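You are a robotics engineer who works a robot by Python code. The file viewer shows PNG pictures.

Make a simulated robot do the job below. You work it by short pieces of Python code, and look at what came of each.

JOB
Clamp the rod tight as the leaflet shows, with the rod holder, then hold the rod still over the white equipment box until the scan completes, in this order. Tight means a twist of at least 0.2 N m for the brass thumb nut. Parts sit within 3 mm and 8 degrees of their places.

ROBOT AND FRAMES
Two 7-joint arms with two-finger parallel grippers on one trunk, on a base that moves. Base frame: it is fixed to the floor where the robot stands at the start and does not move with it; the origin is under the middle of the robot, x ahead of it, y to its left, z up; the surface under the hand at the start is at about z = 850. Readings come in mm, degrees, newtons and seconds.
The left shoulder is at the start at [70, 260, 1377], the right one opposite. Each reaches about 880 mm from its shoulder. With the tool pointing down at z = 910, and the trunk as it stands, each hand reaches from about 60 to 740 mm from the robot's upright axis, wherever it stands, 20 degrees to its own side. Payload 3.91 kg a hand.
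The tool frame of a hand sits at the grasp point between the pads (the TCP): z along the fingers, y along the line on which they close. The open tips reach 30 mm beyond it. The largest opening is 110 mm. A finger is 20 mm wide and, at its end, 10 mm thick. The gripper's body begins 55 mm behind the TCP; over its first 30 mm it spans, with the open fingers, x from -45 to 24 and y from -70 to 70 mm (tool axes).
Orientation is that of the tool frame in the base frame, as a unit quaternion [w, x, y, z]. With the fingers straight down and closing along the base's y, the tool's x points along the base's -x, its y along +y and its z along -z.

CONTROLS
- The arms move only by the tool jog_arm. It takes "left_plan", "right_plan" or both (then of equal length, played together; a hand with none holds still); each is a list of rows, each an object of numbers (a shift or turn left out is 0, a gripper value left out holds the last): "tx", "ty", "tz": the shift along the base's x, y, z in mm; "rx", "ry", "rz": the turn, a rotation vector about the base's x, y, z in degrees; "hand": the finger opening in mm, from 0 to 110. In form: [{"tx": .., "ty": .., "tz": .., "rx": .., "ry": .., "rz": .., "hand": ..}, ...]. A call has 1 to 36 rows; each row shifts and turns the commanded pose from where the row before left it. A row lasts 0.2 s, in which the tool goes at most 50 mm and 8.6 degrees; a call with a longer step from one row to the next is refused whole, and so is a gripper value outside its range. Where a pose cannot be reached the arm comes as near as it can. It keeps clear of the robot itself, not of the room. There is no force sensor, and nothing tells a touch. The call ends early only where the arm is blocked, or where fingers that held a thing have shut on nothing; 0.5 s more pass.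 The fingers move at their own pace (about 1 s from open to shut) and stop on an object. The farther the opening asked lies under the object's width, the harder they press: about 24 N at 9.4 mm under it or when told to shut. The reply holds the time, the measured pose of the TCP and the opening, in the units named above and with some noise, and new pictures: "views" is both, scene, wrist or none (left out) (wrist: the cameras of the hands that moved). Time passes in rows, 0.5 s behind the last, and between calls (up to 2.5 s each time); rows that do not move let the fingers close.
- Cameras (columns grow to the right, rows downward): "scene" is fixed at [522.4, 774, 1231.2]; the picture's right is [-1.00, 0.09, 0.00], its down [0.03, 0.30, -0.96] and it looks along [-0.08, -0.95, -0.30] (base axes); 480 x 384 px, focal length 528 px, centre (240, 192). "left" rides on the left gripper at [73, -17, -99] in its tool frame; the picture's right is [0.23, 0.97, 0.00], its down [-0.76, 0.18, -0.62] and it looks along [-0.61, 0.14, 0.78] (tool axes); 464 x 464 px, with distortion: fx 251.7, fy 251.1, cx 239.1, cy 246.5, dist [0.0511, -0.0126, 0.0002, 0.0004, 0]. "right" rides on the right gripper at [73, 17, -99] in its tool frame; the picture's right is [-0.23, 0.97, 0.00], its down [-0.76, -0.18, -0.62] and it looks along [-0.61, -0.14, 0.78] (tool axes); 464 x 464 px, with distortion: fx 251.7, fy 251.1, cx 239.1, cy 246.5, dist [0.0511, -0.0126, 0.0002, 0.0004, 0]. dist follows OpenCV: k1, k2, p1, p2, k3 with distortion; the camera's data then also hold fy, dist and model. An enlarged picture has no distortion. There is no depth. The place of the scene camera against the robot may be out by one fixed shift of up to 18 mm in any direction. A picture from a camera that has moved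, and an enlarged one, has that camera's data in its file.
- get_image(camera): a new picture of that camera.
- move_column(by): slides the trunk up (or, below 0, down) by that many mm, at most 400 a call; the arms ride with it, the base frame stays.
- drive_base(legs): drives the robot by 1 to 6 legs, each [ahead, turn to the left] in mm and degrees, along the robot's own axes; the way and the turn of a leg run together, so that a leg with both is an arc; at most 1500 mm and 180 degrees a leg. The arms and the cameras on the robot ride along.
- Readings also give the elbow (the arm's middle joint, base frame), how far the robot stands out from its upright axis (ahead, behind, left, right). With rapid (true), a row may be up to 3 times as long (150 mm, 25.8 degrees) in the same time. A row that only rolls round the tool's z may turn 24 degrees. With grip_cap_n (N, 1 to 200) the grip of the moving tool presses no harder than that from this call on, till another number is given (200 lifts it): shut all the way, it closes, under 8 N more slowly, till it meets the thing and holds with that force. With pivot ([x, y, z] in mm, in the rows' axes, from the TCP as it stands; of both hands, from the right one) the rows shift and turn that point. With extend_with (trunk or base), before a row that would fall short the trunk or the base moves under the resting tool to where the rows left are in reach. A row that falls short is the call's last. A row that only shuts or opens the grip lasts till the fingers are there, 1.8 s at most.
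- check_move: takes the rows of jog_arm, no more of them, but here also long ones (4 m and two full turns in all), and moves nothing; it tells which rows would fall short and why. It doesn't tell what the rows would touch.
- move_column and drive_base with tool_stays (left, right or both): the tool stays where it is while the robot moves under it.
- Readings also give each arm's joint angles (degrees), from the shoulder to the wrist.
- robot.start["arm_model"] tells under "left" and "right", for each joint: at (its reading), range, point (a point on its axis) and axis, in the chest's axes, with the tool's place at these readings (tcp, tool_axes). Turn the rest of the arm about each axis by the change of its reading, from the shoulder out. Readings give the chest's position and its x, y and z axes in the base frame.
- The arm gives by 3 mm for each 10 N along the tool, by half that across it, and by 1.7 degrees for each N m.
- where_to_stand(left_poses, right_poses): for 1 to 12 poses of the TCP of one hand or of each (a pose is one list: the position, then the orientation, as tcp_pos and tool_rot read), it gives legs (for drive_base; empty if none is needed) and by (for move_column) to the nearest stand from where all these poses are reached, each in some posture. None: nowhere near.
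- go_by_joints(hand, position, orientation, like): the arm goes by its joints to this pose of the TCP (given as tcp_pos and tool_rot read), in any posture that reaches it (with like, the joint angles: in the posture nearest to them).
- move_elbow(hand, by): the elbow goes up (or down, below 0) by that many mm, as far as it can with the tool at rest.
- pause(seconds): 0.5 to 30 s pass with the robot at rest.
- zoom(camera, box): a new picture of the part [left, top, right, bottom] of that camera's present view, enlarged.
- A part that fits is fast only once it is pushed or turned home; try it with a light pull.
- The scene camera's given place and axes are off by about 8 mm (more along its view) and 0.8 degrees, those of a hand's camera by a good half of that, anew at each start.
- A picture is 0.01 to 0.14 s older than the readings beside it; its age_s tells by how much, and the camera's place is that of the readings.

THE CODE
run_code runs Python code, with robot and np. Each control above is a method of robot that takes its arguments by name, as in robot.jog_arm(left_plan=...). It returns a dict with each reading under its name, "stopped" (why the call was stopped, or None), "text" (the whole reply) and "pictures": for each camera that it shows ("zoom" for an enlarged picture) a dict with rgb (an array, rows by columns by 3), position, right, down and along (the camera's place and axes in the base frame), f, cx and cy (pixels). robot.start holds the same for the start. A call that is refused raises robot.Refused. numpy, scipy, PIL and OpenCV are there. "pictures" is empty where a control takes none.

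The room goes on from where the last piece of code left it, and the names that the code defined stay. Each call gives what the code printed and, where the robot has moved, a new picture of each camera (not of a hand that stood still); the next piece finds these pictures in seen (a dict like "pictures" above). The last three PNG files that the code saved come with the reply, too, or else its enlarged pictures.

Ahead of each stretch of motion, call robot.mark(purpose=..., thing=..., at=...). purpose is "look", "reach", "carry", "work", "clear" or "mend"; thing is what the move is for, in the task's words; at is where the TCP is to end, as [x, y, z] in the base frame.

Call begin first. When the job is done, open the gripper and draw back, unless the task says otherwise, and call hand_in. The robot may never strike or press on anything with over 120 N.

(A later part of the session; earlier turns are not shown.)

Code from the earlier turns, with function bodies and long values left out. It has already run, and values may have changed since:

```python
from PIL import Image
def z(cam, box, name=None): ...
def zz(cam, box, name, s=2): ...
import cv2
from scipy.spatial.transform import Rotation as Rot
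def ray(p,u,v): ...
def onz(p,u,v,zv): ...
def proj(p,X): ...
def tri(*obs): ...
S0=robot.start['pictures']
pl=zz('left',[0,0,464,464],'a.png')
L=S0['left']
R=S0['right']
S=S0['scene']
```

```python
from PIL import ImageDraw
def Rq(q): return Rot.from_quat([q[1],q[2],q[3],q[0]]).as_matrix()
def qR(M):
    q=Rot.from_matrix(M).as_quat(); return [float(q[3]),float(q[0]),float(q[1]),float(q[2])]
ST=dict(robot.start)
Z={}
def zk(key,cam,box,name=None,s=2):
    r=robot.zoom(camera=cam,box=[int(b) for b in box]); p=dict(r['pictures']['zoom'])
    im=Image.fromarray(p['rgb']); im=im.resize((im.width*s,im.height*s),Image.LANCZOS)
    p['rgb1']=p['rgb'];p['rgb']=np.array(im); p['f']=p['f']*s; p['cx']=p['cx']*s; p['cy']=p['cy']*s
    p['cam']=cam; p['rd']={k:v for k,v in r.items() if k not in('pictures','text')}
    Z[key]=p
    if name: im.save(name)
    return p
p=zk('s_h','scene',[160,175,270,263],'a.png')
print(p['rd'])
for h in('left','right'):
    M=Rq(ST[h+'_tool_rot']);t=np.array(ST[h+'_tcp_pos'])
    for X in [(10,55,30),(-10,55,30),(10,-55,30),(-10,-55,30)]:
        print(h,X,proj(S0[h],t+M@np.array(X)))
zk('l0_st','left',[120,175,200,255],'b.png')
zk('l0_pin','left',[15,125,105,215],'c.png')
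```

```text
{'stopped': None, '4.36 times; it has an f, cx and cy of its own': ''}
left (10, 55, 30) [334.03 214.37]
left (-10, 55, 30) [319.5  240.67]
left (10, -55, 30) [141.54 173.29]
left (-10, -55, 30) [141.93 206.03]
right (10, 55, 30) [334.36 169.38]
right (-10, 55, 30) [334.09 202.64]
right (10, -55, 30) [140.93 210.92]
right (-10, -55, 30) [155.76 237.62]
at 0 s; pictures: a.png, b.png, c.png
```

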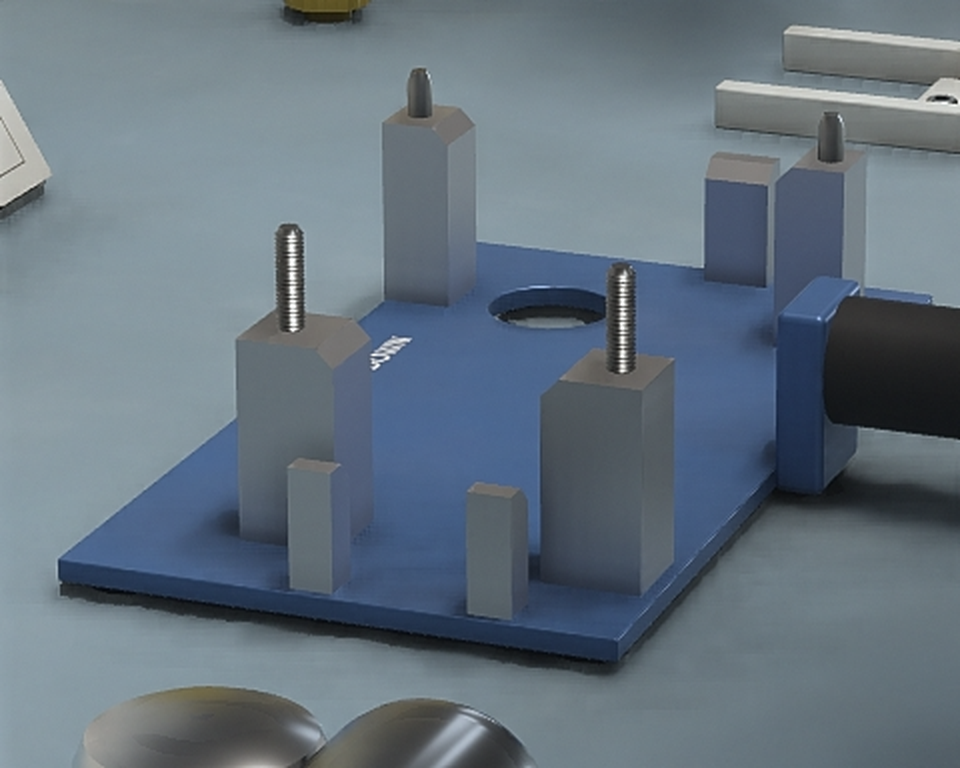

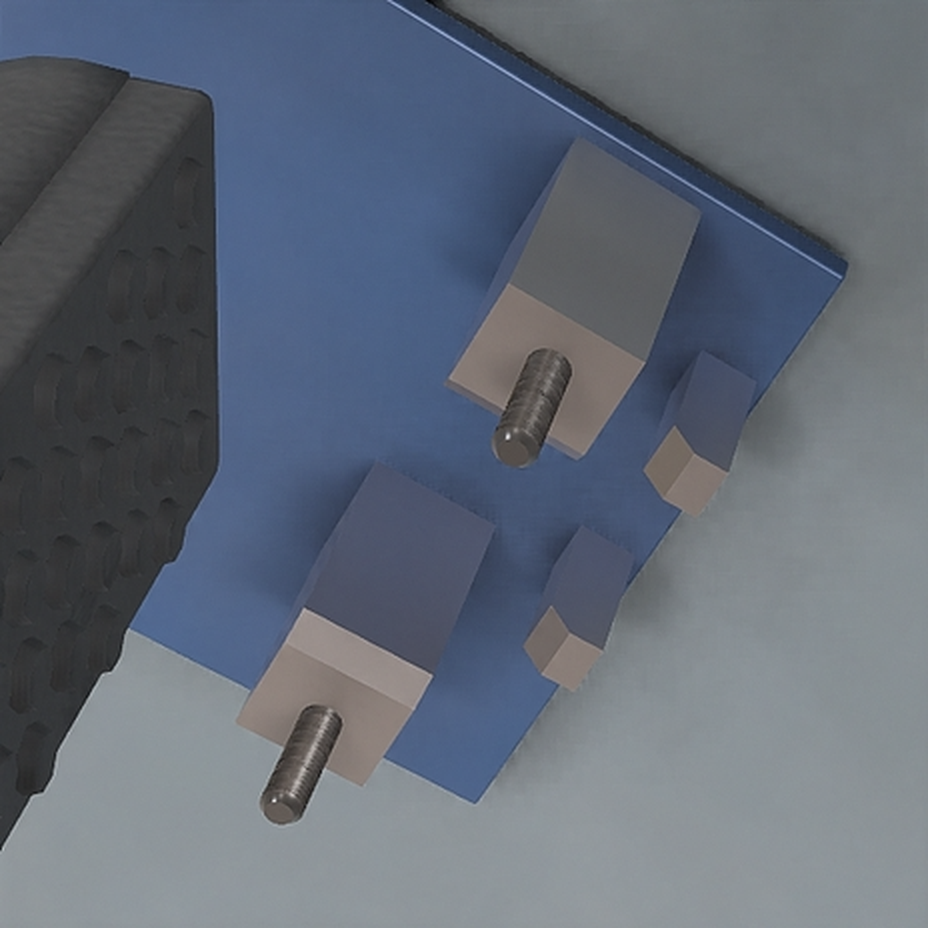

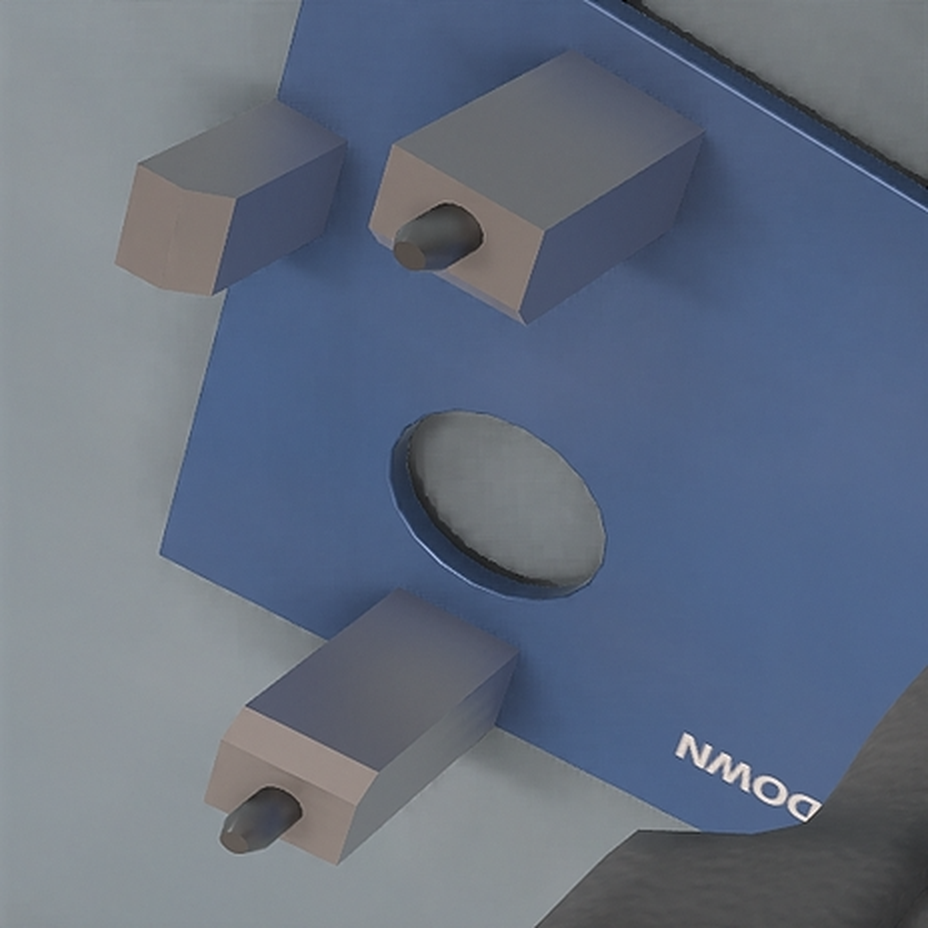

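```python
pts={
'studA':[('s_h',622,265),('l0_st',516,452)],
'studB':[('s_h',289,226),('l0_st',281,808)],
'studA0':[('s_h',622,371),('l0_st',549,369)],
'studB0':[('s_h',292,329),('l0_st',322,722)],
'pinA':[('s_h',832,113),('l0_pin',410,255)],
'pinB':[('s_h',419,69),('l0_pin',234,841)],
'c_near_l':[('s_h',617,641),('l0_st',843,278)],
'c_far_l':[('s_h',58,561),('l0_st',475,803)],
'hole':[('s_h',552,306),('l0_pin',498,505)],
'postA_tl':[('s_h',644,390),('l0_st',644,362)],
'postA_tr':[('s_h',676,359),('l0_st',510,283)],
}
for k,v in pts.items(): print(k,*tri(*[(Z[a],u,w) for a,u,w in v]))
zk('l0_f1','left',[100,160,180,240],'a.png')
zk('l0_f2','left',[300,200,380,280],'b.png')
zk('l0_rod','left',[230,200,350,320],'c.png')
```

```text
studA [459.08 -97.34 934.24] [2.59, 2.59]
studB [ 525.42 -126.61  934.28] [2.93, 2.93]
studA0 [459.48 -97.85 911.83] [2.14, 2.14]
studB0 [ 525.85 -126.7   912.44] [2.22, 2.22]
pinA [ 401.12 -237.02  923.12] [1.73, 1.73]
pinB [ 495.2  -278.34  923.73] [1.93, 1.93]
c_near_l [462.68 -64.76 867.05] [2.52, 2.52]
c_far_l [ 574.74 -113.61  867.62] [2.67, 2.67]
hole [ 464.73 -265.33  867.93] [1.84, 1.84]
postA_tl [455.74 -85.65 911.98] [2.39, 2.39]
postA_tr [ 447.88 -103.57  911.89] [2.34, 2.34]
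at 0 s; pictures: a.png, b.png, c.png
```

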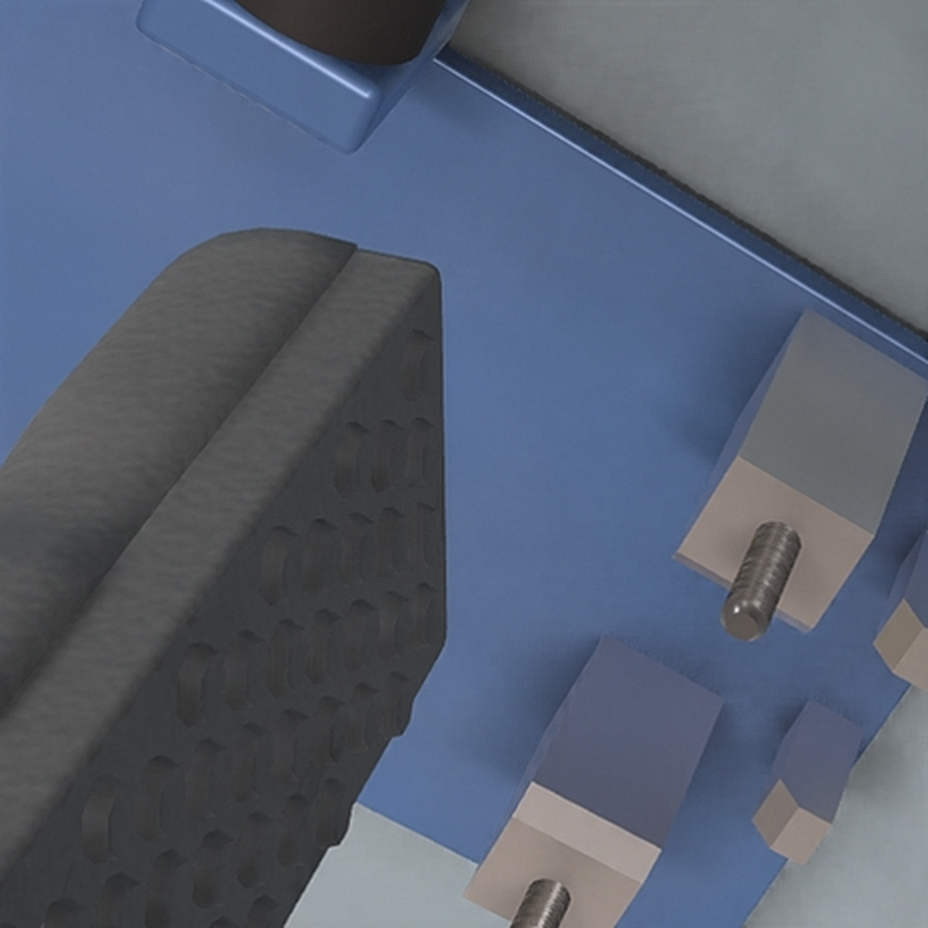

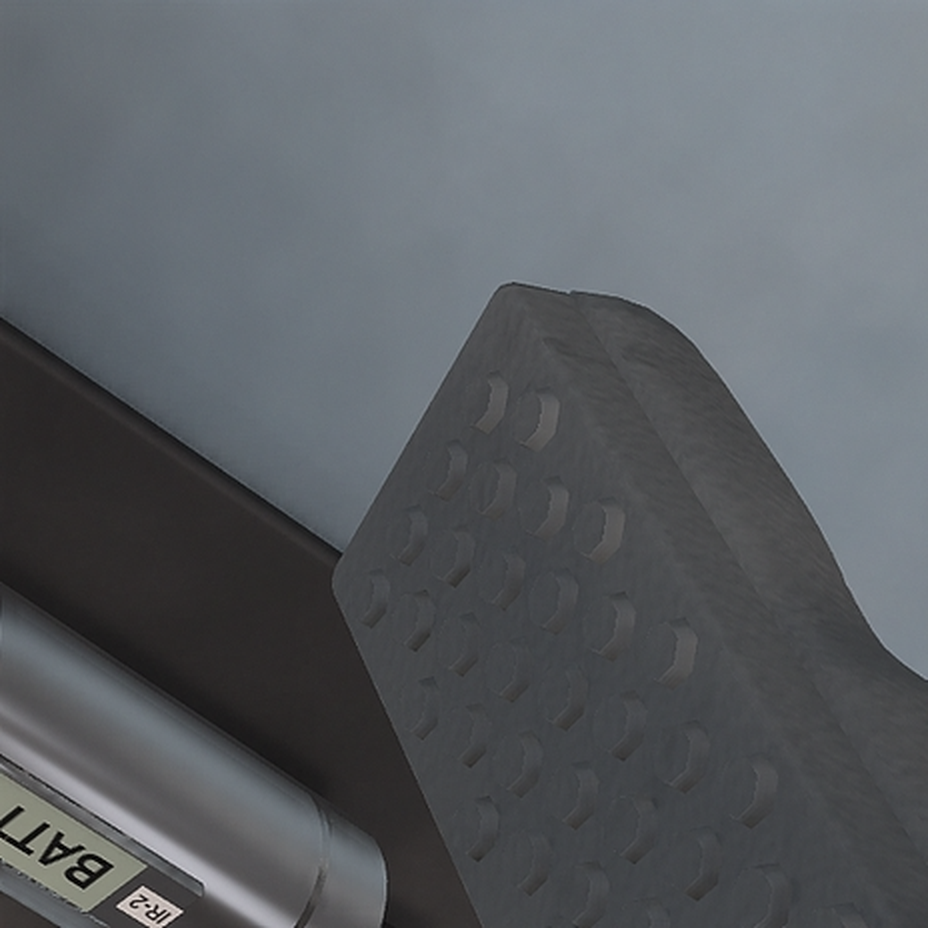

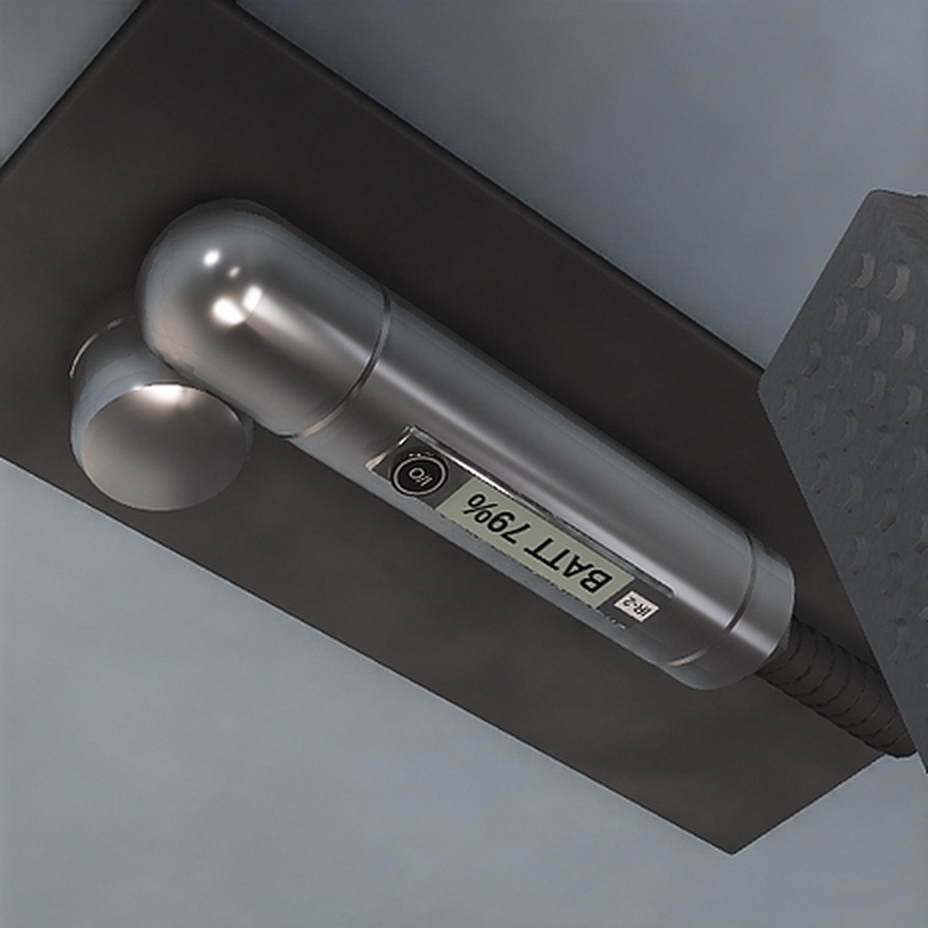

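```python
zk('r0_f1','right',[100,200,180,280],'a.png')
zk('r0_f2','right',[300,155,380,235],'b.png')
zk('r0_red','right',[12,120,136,244],'c.png')
```

```text
at 0 s; pictures: a.png, b.png, c.png
```

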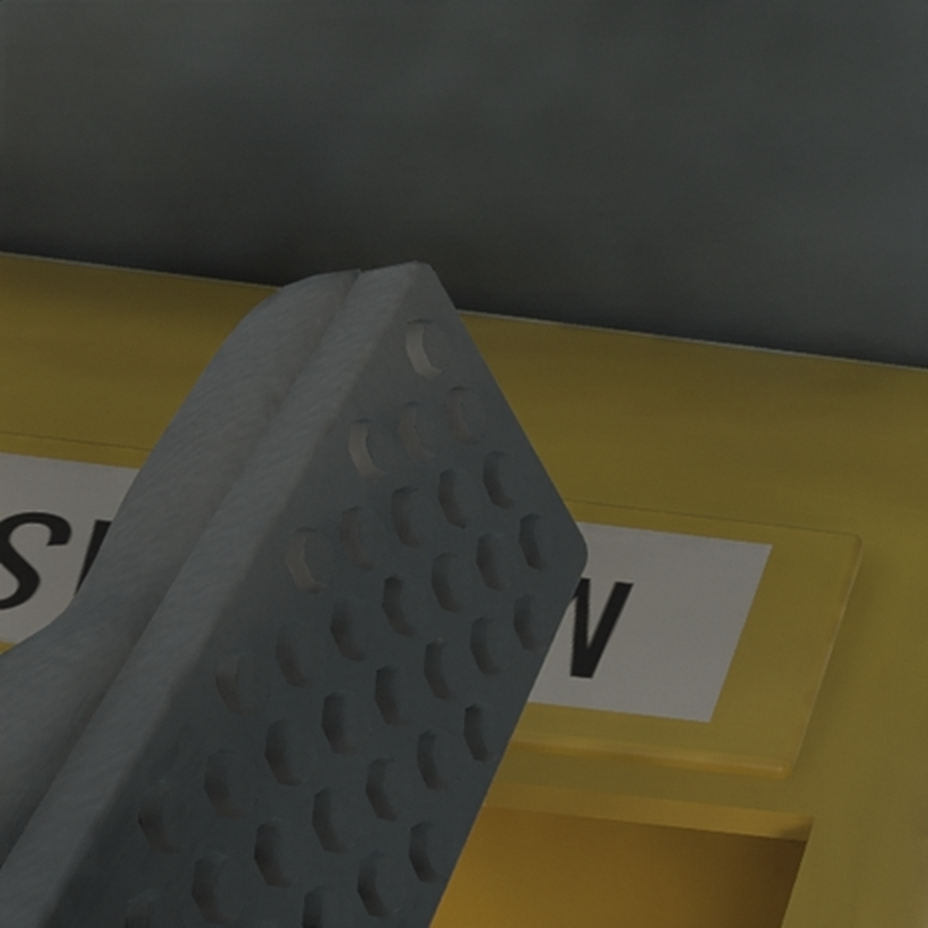

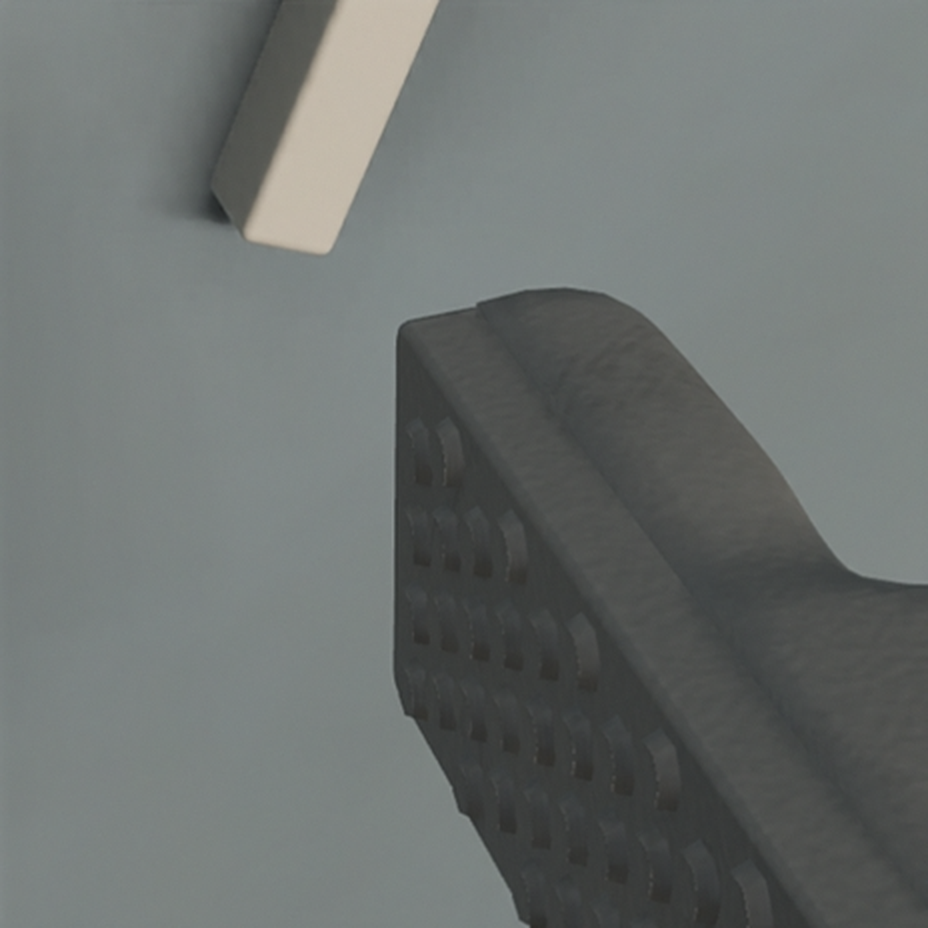

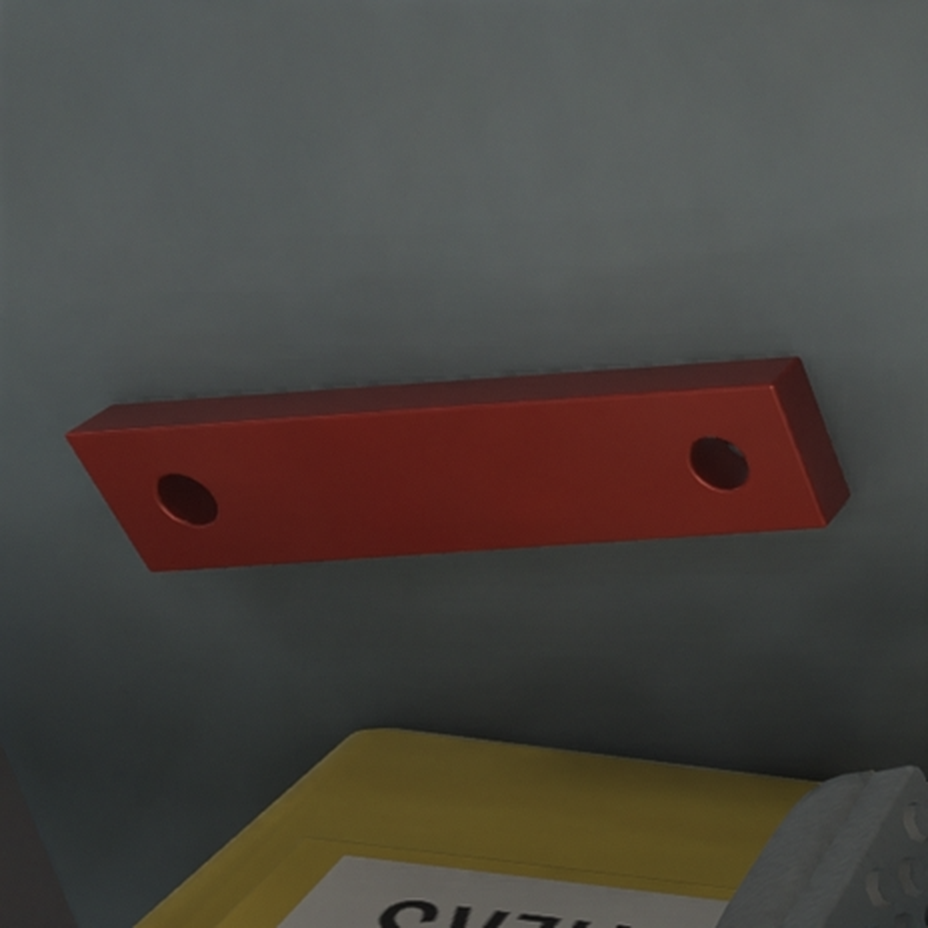

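```python
from scipy.optimize import least_squares
fo={'left':[('l0_f1',441,266,(10,-55)),('l0_f1',447,645,(-10,-55)),('l0_f2',502,281,(10,55)),('l0_f2',329,581,(-10,55))],
    'right':[('r0_f1',428,260,(10,-55)),('r0_f1',591,555,(-10,-55)),('r0_f2',398,323,(10,55)),('r0_f2',393,690,(-10,55))]}
for h in fo:
    M=Rq(ST[h+'_tool_rot']);t=np.array(ST[h+'_tcp_pos'])
    p=S0[h]
    print(h,'cam in tool',M.T@(p['position']-t), [np.round(M.T@p[a],4).tolist() for a in('right','down','along')])
    def res(x):
        return np.concatenate([proj(Z[k],t+M@(np.array([X[0]*x[3]/10,X[1]*55.4/55,30])+x[:3]))-[u,v] for k,u,v,X in fo[h]])
    s=least_squares(res,[0,0,0,10]); print(s.x,s.fun)
print(robot.get_image(camera='left')['text'])
```

```text
left cam in tool [ 73.37 -17.45 -98.5 ] [[0.2285, 0.9734, -0.0014], [-0.7614, 0.1778, -0.6233], [-0.6066, 0.1435, 0.7819]]
[  0.24   1.79 -10.2    9.67] [ 1.81 -5.85  0.73 -7.24 -0.1   7.35 -2.92  7.31]
right cam in tool [ 71.3  18.5 -98.9] [[-0.2273, 0.9738, 0.0014], [-0.7608, -0.1767, -0.6245], [-0.6079, -0.1431, 0.7811]]
[-3.97 -2.3  -5.71  9.73] [-1.48  8.29  4.57  5.99 -3.89 -5.89  1.59 -6.96]
taken
at 0 s; pictures: none, as the robot has not moved
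```

```python
for i in range(4):
    r=robot.get_image(camera='right'); p=r['pictures']['right']; print(p['position'],np.round(p['along'],4).tolist())
def Rdown(yaw): # yaw 0: tool x=-X, y=+Y
    return Rot.from_euler('z',yaw,degrees=True).as_matrix()@np.diag([-1.,1,-1])
def pose(p,yaw): return list(map(float,p))+qR(Rdown(yaw))
print(robot.where_to_stand(right_poses=[pose((367,-685,885),0),pose((525,-561,885),0),pose((200,-630,885),0),pose((160,-510,890),60),pose((459,-97,950),0),pose((525,-127,950),0),pose((450,-258,950),66)],left_poses=[pose((560,150,900),-114),pose((460,-190,900),-114)]))
zk('s_rod','scene',[90,240,250,384],'a.png')
zk('s_handle','scene',[235,185,335,265],'b.png')
zk('r0_nut','right',[192,232,272,312],'c.png')
```

```text
[ 295.5 -497.  1098.3] [0.6079, -0.1431, -0.7811]
[ 295.5 -497.  1098.3] [0.6079, -0.1431, -0.7811]
[ 295.5 -497.  1098.3] [0.6079, -0.1431, -0.7811]
[ 295.5 -497.  1098.3] [0.6079, -0.1431, -0.7811]
{'stopped': None, 'text': 'legs: [[0.0, -45.0], [106.1, 0.0], [0.0, 30.0]]\nby: 0.0', 'legs': [[0.0, -45.0], [106.1, 0.0], [0.0, 30.0]], 'by': 0.0, 'pictures': {}}
at 0 s; pictures: scene, a.png, b.png, c.png
```

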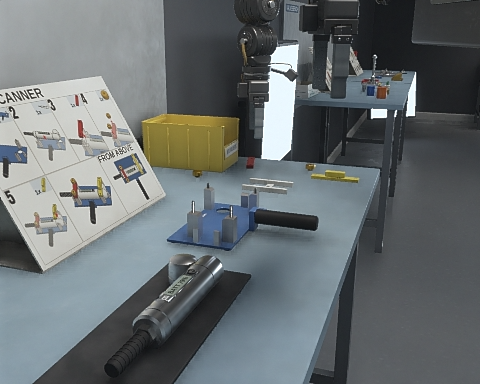

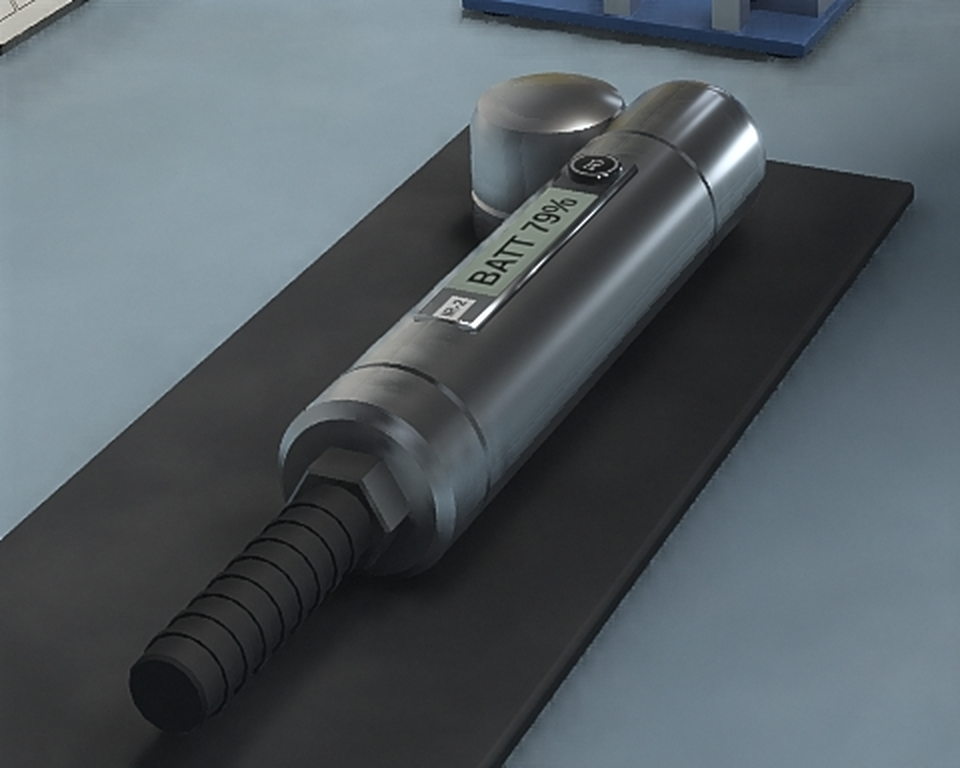

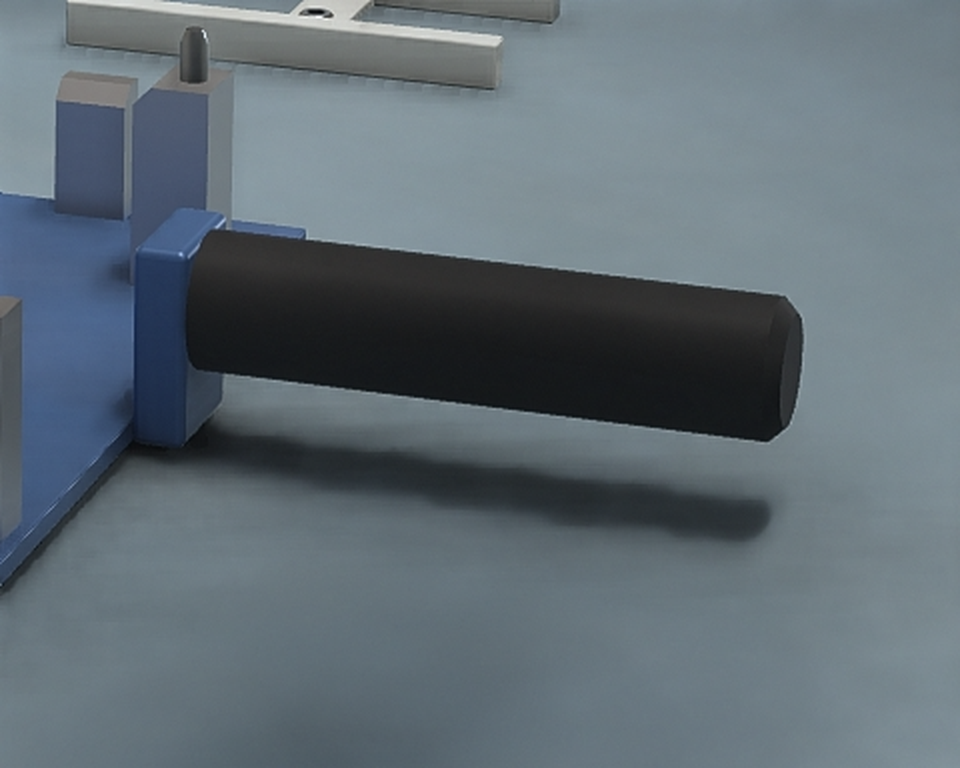

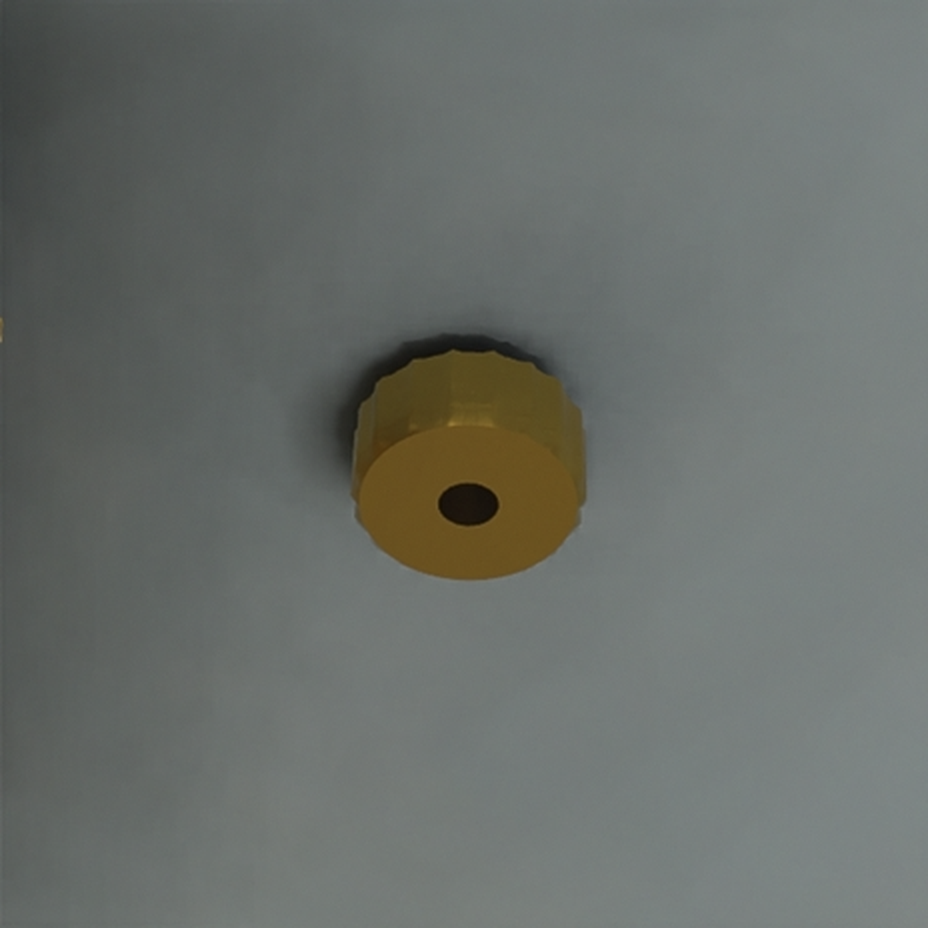

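```python
AM=robot.start['arm_model']
def fk(h,q,st=None,full=False):
    st=st or ST
    m=AM[h]; Rr=np.eye(3); t=np.zeros(3); P=[]
    for i in range(7):
        a=np.array(m['axis'][i]);a=a/np.linalg.norm(a);p=np.array(m['point'][i])
        P.append(Rr@p+t)
        Ri=Rot.from_rotvec(a*np.radians(q[i]-m['at'][i])).as_matrix()
        t=Rr@(p-Ri@p)+t; Rr=Rr@Ri
    C=np.array(st['chest axes']).T; c=np.array(st['chest position'])
    pos=C@(Rr@np.array(m['tcp'])+t)+c; M=C@Rr@np.array(m['tool_axes']).T
    if full: return pos,M,[C@p+c for p in P]
    return pos,M
for h in('left','right'): print(fk(h,ST[h+'_joint angles'])[0],ST[h+'_tcp_pos'])
def row(dp,rv=(0,0,0),hand=None):
    d=dict(tx=float(dp[0]),ty=float(dp[1]),tz=float(dp[2]),rx=float(rv[0]),ry=float(rv[1]),rz=float(rv[2]))
    if hand is not None: d['hand']=float(hand)
    return d
for n,h,p,y in [('red','right',(367,-685,885),66),('red','right',(367,-685,885),-114),('n1','right',(525,-561,885),0),('n2','right',(200,-630,885),0),('yel','right',(160,-510,890),-24),('sA','right',(459,-97,950),0),('sB','right',(525,-127,950),0),('rod','left',(560,150,900),66),('rod','left',(560,150,900),-114),('hold','left',(470,-170,910),66),('hold','left',(470,-170,910),-114),('handle','left',(380,-150,910),-24)]:
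    r=robot.where_to_stand(**{h+'_poses':[pose(p,y)]})
    c=robot.check_move(**{h+'_plan':[row(np.array(p)-ST[h+'_tcp_pos'],(0,0,y))]})
    print(n,y,r['text'].replace('\n',' '),'|',c['text'])
```

```text
[ 315.48  -18.34 1155.87] [316.1, -17.4, 1155.7]
[ 367.14 -515.67 1000.41] [366.8, -515.5, 999.4]
red 66 legs: [[0.0, -90.0], [75.0, 0.0], [0.0, 90.0]] by: 0.0 | right hand would fall short: row 1 (row 1: joint 1 at its end (1 is at the shoulder); short by 111.0 mm and 36.0 degrees; another posture of the arm reaches the last pose; with extend_with the robot looks for a place from which the rows are in reach)
red -114 legs: [[0.0, -90.0], [75.0, 0.0], [0.0, 90.0]] by: 0.0 | right hand would fall short: row 1 (row 1: joint 1, 7 at its end (1 is at the shoulder); short by 111.0 mm and 62.0 degrees; another posture of the arm reaches the last pose; with extend_with the robot looks for a place from which the rows are in reach)
n1 0 legs: [[0.0, -45.0], [106.1, 0.0], [0.0, 45.0]] by: 0.0 | right hand would fall short: row 1 (row 1: joint 1 at its end (1 is at the shoulder); short by 141.0 mm and 0.0 degrees; another posture of the arm reaches the last pose; with extend_with the robot looks for a place from which the rows are in reach)
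n2 0 legs: [] by: 0.0 | every row is in reach
yel -24 legs: [] by: 0.0 | every row is in reach
sA 0 legs: [] by: 0.0 | right hand would fall short: row 1 (row 1: joint 1, 2 at its end (1 is at the shoulder); short by 305.0 mm and 0.0 degrees; another posture of the arm reaches the last pose; with extend_with the robot looks for a place from which the rows are in reach)
sB 0 legs: [] by: 0.0 | right hand would fall short: row 1 (row 1: joint 1, 2 at its end (1 is at the shoulder); short by 300.0 mm and 0.0 degrees; another posture of the arm reaches the last pose; with extend_with the robot looks for a place from which the rows are in reach)
rod 66 legs: [] by: -100.0 | every row is in reach
rod -114 legs: [] by: -100.0 | left hand would fall short: row 1 (row 1: joint 7 at its end (1 is at the shoulder); short by 297.0 mm and 86.0 degrees; another posture of the arm reaches the last pose; with extend_with the robot looks for a place from which the rows are in reach)
hold 66 legs: [[0.0, -45.0], [106.1, 0.0], [0.0, 45.0]] by: 0.0 | left hand would fall short: row 1 (row 1: joint 2 at its end (1 is at the shoulder); short by 62.0 mm and 12.0 degrees; no clear posture reaches the last pose from here; it does with the tool turned by [-14.0, -5.0, 0.0] degrees about the base axes; with extend_with the robot looks for a place from which the rows are in reach)
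hold -114 legs: [[0.0, -45.0], [106.1, 0.0], [0.0, 45.0]] by: 0.0 | left hand would fall short: row 1 (row 1: the arm would meet the robot's body; short by 241.0 mm and 83.0 degrees; no clear posture reaches the last pose from here; it does with the tool turned by [-14.0, -5.0, 0.0] degrees about the base axes; with extend_with the robot looks for a place from which the rows are in reach)
handle -24 legs: [] by: -100.0 | left hand would fall short: row 1 (row 1: joint 2, 7 at its end (1 is at the shoulder); short by 85.0 mm and 7.0 degrees; the last pose is in reach with the trunk moved by -100.0 mm; with extend_with the robot looks for a place from which the rows are in reach)
at 0 s; pictures: scene
```

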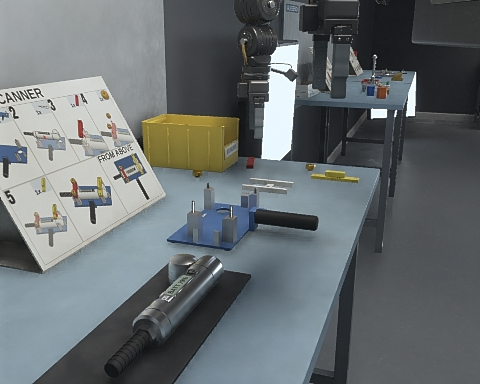

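```python
def mkst(x,y,hd,zc):
    C=Rot.from_euler('z',hd,degrees=True).as_matrix()
    return {'chest axes':C.T.tolist(),'chest position':[x,y,zc]}
def ik(h,p,M,q0,st,wq=0.002,free7=False,margin=5):
    rg=np.array(AM[h]['range'],float); lo=rg[:,0]+margin;hi=rg[:,1]-margin
    if free7: lo[6]=-720;hi[6]=720
    q0=np.clip(q0,lo+.01,hi-.01)
    def res(q):
        a,b=fk(h,q,st)
        return np.r_[a-p,np.degrees(Rot.from_matrix(b@M.T).as_rotvec())*3,wq*(q-q0)]
    s=least_squares(res,q0,bounds=(lo,hi),max_nfev=60)
    return s.x,np.linalg.norm(s.fun[:6])
keys=[('red','right',(367,-685,885),0),('n1','right',(520,-558,890),0),('n2','right',(200,-620,890),0),('yel','right',(165,-490,895),0),('sA','right',(459,-97,950),0),('sB','right',(525,-127,950),0),('sAhi','right',(459,-97,1030),0),('pin','right',(450,-258,950),0),('rod','left',(560,150,895),0),('hold','left',(470,-170,905),0),('holdhi','left',(470,-170,1000),0),('handle','left',(380,-150,910),0)]
for zc in(1377,1277,1200):
    st=mkst(0,0,-24,zc);print(zc)
    for n,h,p,y in keys:
        q0=np.array([60,40,-70,100,-45,0,-100.]) if h=='left' else np.array([40,50,60,100,-45,0,100.])
        out=[]
        for qq in ([q0] if h=='left' else [q0,q0*[1,1,-1,1,1,1,1],np.array(ST['right_joint angles'])]):
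            q,e=ik(h,np.array(p,float),Rdown(y),qq,st,free7=True); out.append(f"{np.round(q).astype(int).tolist()} e{e:.0f}")
        print('  ',n,*out)
```

```text
1377
   red [57, 26, -17, 13, -57, -55, 15] e0 [72, 25, -127, 26, -52, 29, 82] e0 [-61, 142, 1, 98, -7, 4, 119] e175
   n1 [60, 3, 2, 10, 0, -69, -27] e6 [72, 4, -142, 16, -43, 38, 106] e20 [-61, 142, 17, 102, -11, 2, 124] e242
   n2 [35, 56, -48, 83, -79, -26, 80] e0 [49, 60, -73, 86, -69, -17, 85] e0 [-61, 125, 0, 109, -13, -3, 104] e101
   yel [36, 58, -63, 112, -79, -32, 110] e0 [44, 59, -75, 113, -73, -30, 111] e0 [-61, 124, 0, 125, -13, -13, 108] e106
   sA [72, -16, -98, 61, -79, -13, 143] e0 [72, -16, -98, 61, -79, -13, 143] e0 [-61, 142, 38, 134, -13, -6, 146] e331
   sB [70, -18, -86, 40, -78, -20, 120] e10 [70, -18, -86, 40, -78, -20, 120] e10 [-61, 142, 39, 128, -13, -4, 144] e343
   sAhi [85, -16, -101, 73, -79, -1, 155] e0 [85, -16, -101, 73, -79, -1, 155] e0 [-61, 142, 46, 133, -17, -4, 151] e287
   pin [73, 5, -95, 75, -79, -14, 135] e0 [73, 5, -95, 75, -79, -14, 135] e0 [-61, 142, 31, 126, -15, -5, 139] e240
   rod [69, 49, -104, 96, -62, -16, -201] e0
   hold [74, 1, -108, 73, -68, -10, -174] e0
   holdhi [84, 4, -104, 85, -75, -5, -164] e0
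   handle [71, 1, -107, 91, -73, -19, -156] e0
1277
   red [76, 36, -84, 36, -79, -5, 66] e0 [78, 36, -92, 39, -77, 1, 69] e0 [-61, 142, 6, 92, -14, 12, 118] e95
   n1 [68, 9, -9, 13, -53, -75, 22] e0 [83, 4, -142, 20, -56, 44, 100] e4 [-61, 142, 23, 99, -17, 6, 125] e172
   n2 [65, 66, -79, 98, -79, -12, 96] e0 [72, 67, -90, 99, -75, -10, 97] e0 [-61, 138, 0, 107, -17, 4, 116] e16
   yel [70, 64, -92, 128, -79, -19, 128] e0 [70, 64, -92, 128, -79, -19, 128] e0 [-61, 142, 2, 129, -17, -14, 127] e20
   sA [88, -15, -101, 75, -79, 1, 156] e0 [88, -15, -101, 75, -79, 1, 156] e0 [-61, 142, 48, 133, -18, -3, 153] e277
   sB [87, -18, -101, 53, -79, 4, 138] e4 [87, -18, -101, 53, -79, 4, 138] e4 [-61, 142, 47, 128, -18, -2, 149] e290
   sAhi [100, -15, -100, 80, -79, 12, 161] e0 [100, -15, -100, 80, -79, 12, 161] e0 [-61, 142, 56, 133, -23, 0, 158] e243
   pin [89, 6, -101, 87, -79, -1, 146] e0 [89, 6, -101, 87, -79, -1, 146] e0 [-61, 142, 42, 125, -23, -2, 145] e182
   rod [76, 53, -94, 108, -78, -12, -193] e0
   hold [85, 4, -104, 86, -75, -4, -164] e0
   holdhi [96, 5, -101, 93, -79, 5, -158] e0
   handle [83, 2, -103, 104, -79, -10, -144] e0
1200
   red [90, 39, -104, 51, -79, 8, 78] e0 [90, 39, -104, 51, -79, 8, 78] e0 [-61, 142, 15, 85, -26, 21, 115] e46
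   n1 [92, 7, -139, 29, -63, 43, 98] e0 [93, 7, -140, 29, -63, 43, 98] e0 [-61, 142, 31, 95, -25, 10, 124] e129
   n2 [-59, 121, 31, 108, -56, 5, 108] e0 [93, 68, -104, 106, -79, -2, 103] e0 [-55, 124, 22, 109, -49, 7, 110] e0
   yel [-60, 125, 33, 135, -56, -9, 135] e0 [96, 65, -108, 136, -79, -8, 136] e0 [-58, 127, 29, 135, -53, -9, 135] e0
   sA [99, -15, -100, 80, -79, 11, 161] e0 [99, -15, -100, 80, -79, 11, 161] e0 [-61, 142, 56, 133, -23, 0, 158] e244
   sB [99, -18, -104, 59, -79, 16, 143] e2 [99, -18, -104, 59, -79, 16, 143] e2 [-61, 142, 55, 126, -22, 1, 153] e258
   sAhi [111, -14, -99, 81, -79, 22, 162] e0 [111, -14, -99, 81, -79, 22, 162] e0 [-61, 142, 66, 131, -28, 4, 164] e220
   pin [99, 7, -102, 92, -79, 9, 151] e0 [99, 7, -102, 92, -79, 9, 151] e0 [-61, 142, 52, 124, -31, 3, 150] e149
   rod [94, 54, -104, 115, -79, -3, -186] e0
   hold [93, 5, -101, 92, -79, 3, -159] e0
   holdhi [106, 5, -101, 95, -79, 15, -156] e0
   handle [94, 2, -100, 110, -79, 0, -138] e0
at 0 s; pictures: none, as the robot has not moved
```

```python
import time
_A={h:(np.array(AM[h]['axis'])/np.linalg.norm(AM[h]['axis'],axis=1)[:,None],np.array(AM[h]['point']),np.array(AM[h]['at'])) for h in AM}
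_K={h:[np.array([[0,-a[2],a[1]],[a[2],0,-a[0]],[-a[1],a[0],0]]) for a in _A[h][0]] for h in AM}
I3=np.eye(3)
def fk(h,q,st=None,full=False):
    st=st or ST
    ax,pt,at=_A[h]; th=np.radians(np.array(q)-at); Rr=I3; t=np.zeros(3); P=[]
    for i in range(7):
        K=_K[h][i];p=pt[i]
        if full:P.append(Rr@p+t)
        Ri=I3+np.sin(th[i])*K+(1-np.cos(th[i]))*K@K
        t=Rr@(p-Ri@p)+t; Rr=Rr@Ri
    C=np.array(st['chest axes']).T; c=np.array(st['chest position']);m=AM[h]
    pos=C@(Rr@np.array(m['tcp'])+t)+c; M=C@Rr@np.array(m['tool_axes']).T
    if full: return pos,M,[C@p+c for p in P]
    return pos,M
def ikm(h,p,M,q0,st):
    rg=np.array(AM[h]['range'],float); lo=rg[:,0].copy();hi=rg[:,1].copy();lo[6]=-720;hi[6]=720; lo[3]=25
    def res(q):
        a,b=fk(h,q,st);E=b@M.T
        return np.r_[a-p,np.degrees(Rot.from_matrix(E).as_rotvec())*3,0.3*np.exp((lo-q)/10),0.3*np.exp((q-hi)/10)]
    s=least_squares(res,q0,max_nfev=40)
    return s.x,np.linalg.norm(s.fun[:6]),min((s.x-lo).min(),(hi-s.x).min())
t0=time.time()
for c in[(75,-75,-15,1377),(75,-75,-15,1300),(108,-19,-20,1377),(108,-19,-20,1300),(90,-52,-15,1377),(100,-45,-24,1377),(100,-45,-24,1300),(120,-44,-20,1377),(120,-44,-20,1320)]:
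    st=mkst(*c);o=[]
    for n,h,p,y in keys:
        q0=np.array([80,30,-105,90,-65,0,-160.]) if h=='left' else np.array([80,30,-105,90,-65,0,120.])
        q,e,m=ikm(h,np.array(p,float),Rdown(y),q0,st);o.append(f"{n}:{m:.0f}/{q[6]:.0f}"+(f"(e{e:.0f})" if e>1 else ''))
    print(c,*o)
print(time.time()-t0)
```

```text
(75, -75, -15, 1377) red:32/98 n1:29/114 n2:-15/112 yel:11/122 sA:8/178 sB:10/165 sAhi:8/187 pin:24/173 rod:28/-201 hold:20/-160 holdhi:19/-149 handle:16/-142
(75, -75, -15, 1300) red:25/103 n1:25/121 n2:-22/104 yel:-2/141 sA:8/186 sB:11/173 sAhi:9/192 pin:25/180 rod:23/-192 hold:19/-150 holdhi:20/-143 handle:14/-132
(108, -19, -20, 1377) red:32/88 n1:29/105 n2:-13/105 yel:17/106 sA:11/179 sB:13/166 sAhi:11/187 pin:24/167 rod:27/-187 hold:16/-153 holdhi:15/-141 handle:11/-135
(108, -19, -20, 1300) red:25/93 n1:25/112 n2:-21/89 yel:4/120 sA:11/187 sB:14/173 sAhi:12/192 pin:25/174 rod:18/-176 hold:15/-143 holdhi:16/-135 handle:9/-125
(90, -52, -15, 1377) red:33/94 n1:29/112 n2:-13/106 yel:13/113 sA:11/182 sB:14/168 sAhi:11/190 pin:24/172 rod:28/-195 hold:16/-159 holdhi:16/-147 handle:12/-141
(100, -45, -24, 1377) red:31/92 n1:28/107 n2:34/95 yel:16/116 sA:5/172 sB:6/158 sAhi:4/181 pin:24/166 rod:28/-192 hold:23/-148 holdhi:22/-137 handle:16/-130
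(100, -45, -24, 1300) red:25/97 n1:25/114 n2:24/102 yel:3/131 sA:4/181 sB:6/167 sAhi:5/187 pin:25/173 rod:16/-182 hold:22/-139 holdhi:23/-131 handle:14/-119
(120, -44, -20, 1377) red:32/92 n1:29/110 n2:-14/105 yel:13/109 sA:8/182 sB:11/168 sAhi:8/190 pin:24/172 rod:27/-189 hold:18/-149 holdhi:17/-137 handle:12/-131
(120, -44, -20, 1320) red:27/96 n1:26/116 n2:-21/91 yel:3/123 sA:8/188 sB:11/175 sAhi:8/194 pin:25/178 rod:18/-181 hold:17/-141 holdhi:17/-133 handle:10/-122
3.607377529144287
at 0 s; pictures: none, as the robot has not moved
```

```python
zk('r0_H','right',[250,0,434,184])
zk('r0_all','right',[0,0,464,464]); zk('l0_all','left',[0,0,464,464]); zk('l0_handle','left',[90,65,200,175])
zk('s_red','scene',[230,150,310,214]);zk('s_yel','scene',[290,145,370,209]);zk('s_n1','scene',[170,130,250,194])
LOG=[]
def upd(r,show=True):
    global ST
    ST={**ST,**{k:v for k,v in r.items() if k not in('pictures',)}}
    LOG.append(dict(ST))
    if show: print(r['text'])
    return r
robot.mark(purpose='reach',thing='rod',at=[560,150,900])
r=upd(robot.drive_base(legs=[[108,-20]]))
```

```text
time: 2.0
left_tcp_pos: [399.3, -142.4, 1155.6]
left_tool_rot: [-0.001, 0.169, 0.986, 0.002]
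left_gripper_width: 110.0
left_joint angles: [117.2, -9.0, -106.5, 125.2, -57.9, 10.5, -136.6]
left_elbow: [542.4, 6.9, 1535.1]
right_tcp_pos: [281.6, -627.3, 998.6]
right_tool_rot: [0.0, 0.17, 0.986, 0.001]
right_gripper_width: 109.9
right_joint angles: [-60.3, 114.2, 18.7, 111.9, -45.1, -3.7, 127.0]
right_elbow: [122.2, -662.5, 1430.7]
trunk travel left (down, up): [-887.0, 53.0]
robot x, y, heading: [107.1, -18.8, -19.6]
stands out: [487.0, 284.0, 324.0, 683.0]
chest position: [107.4, -20.1, 1377.7]
chest axes: [[0.9422, -0.335, -0.001], [0.335, 0.9422, 0.0013], [0.0005, -0.0015, 1.0]]
at 2 s; pictures: scene, right, left, 071_zoom.png, 072_zoom.png, 073_zoom.png
```

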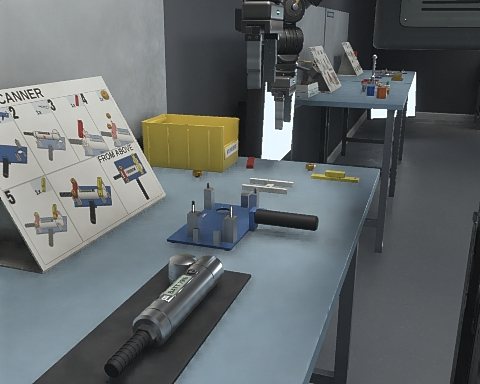

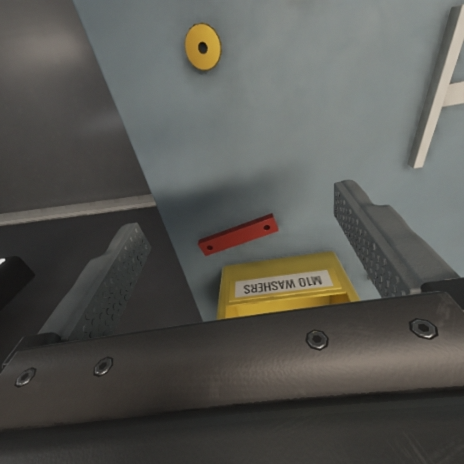

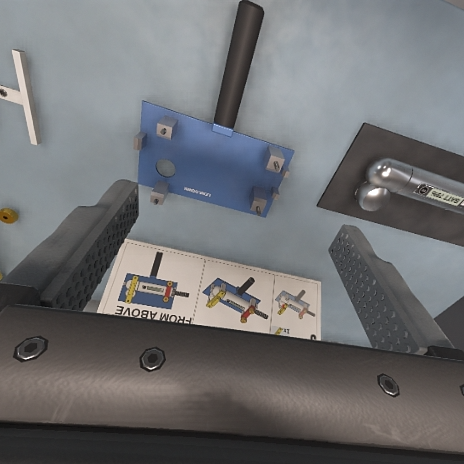

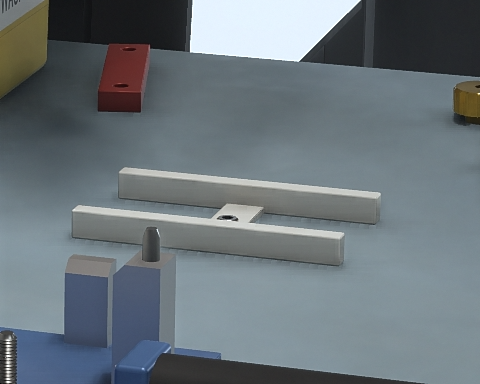

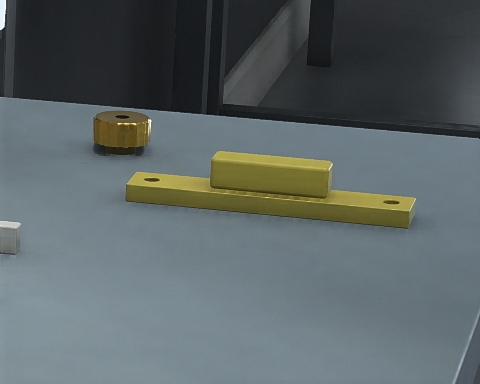

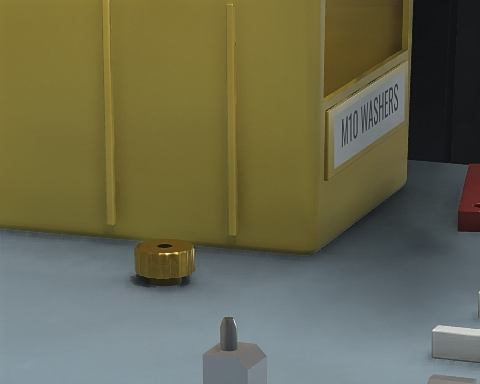

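```python
S1=dict(seen); ST1=dict(ST); ST0=dict(robot.start)
zk('l1_st','left',[225,140,305,220],'a.png')
zk('l1_pin','left',[110,95,226,211],'b.png')
zk('l1_rod','left',[344,130,464,250],'c.png')
```

```text
at 2 s; pictures: a.png, b.png, c.png
```

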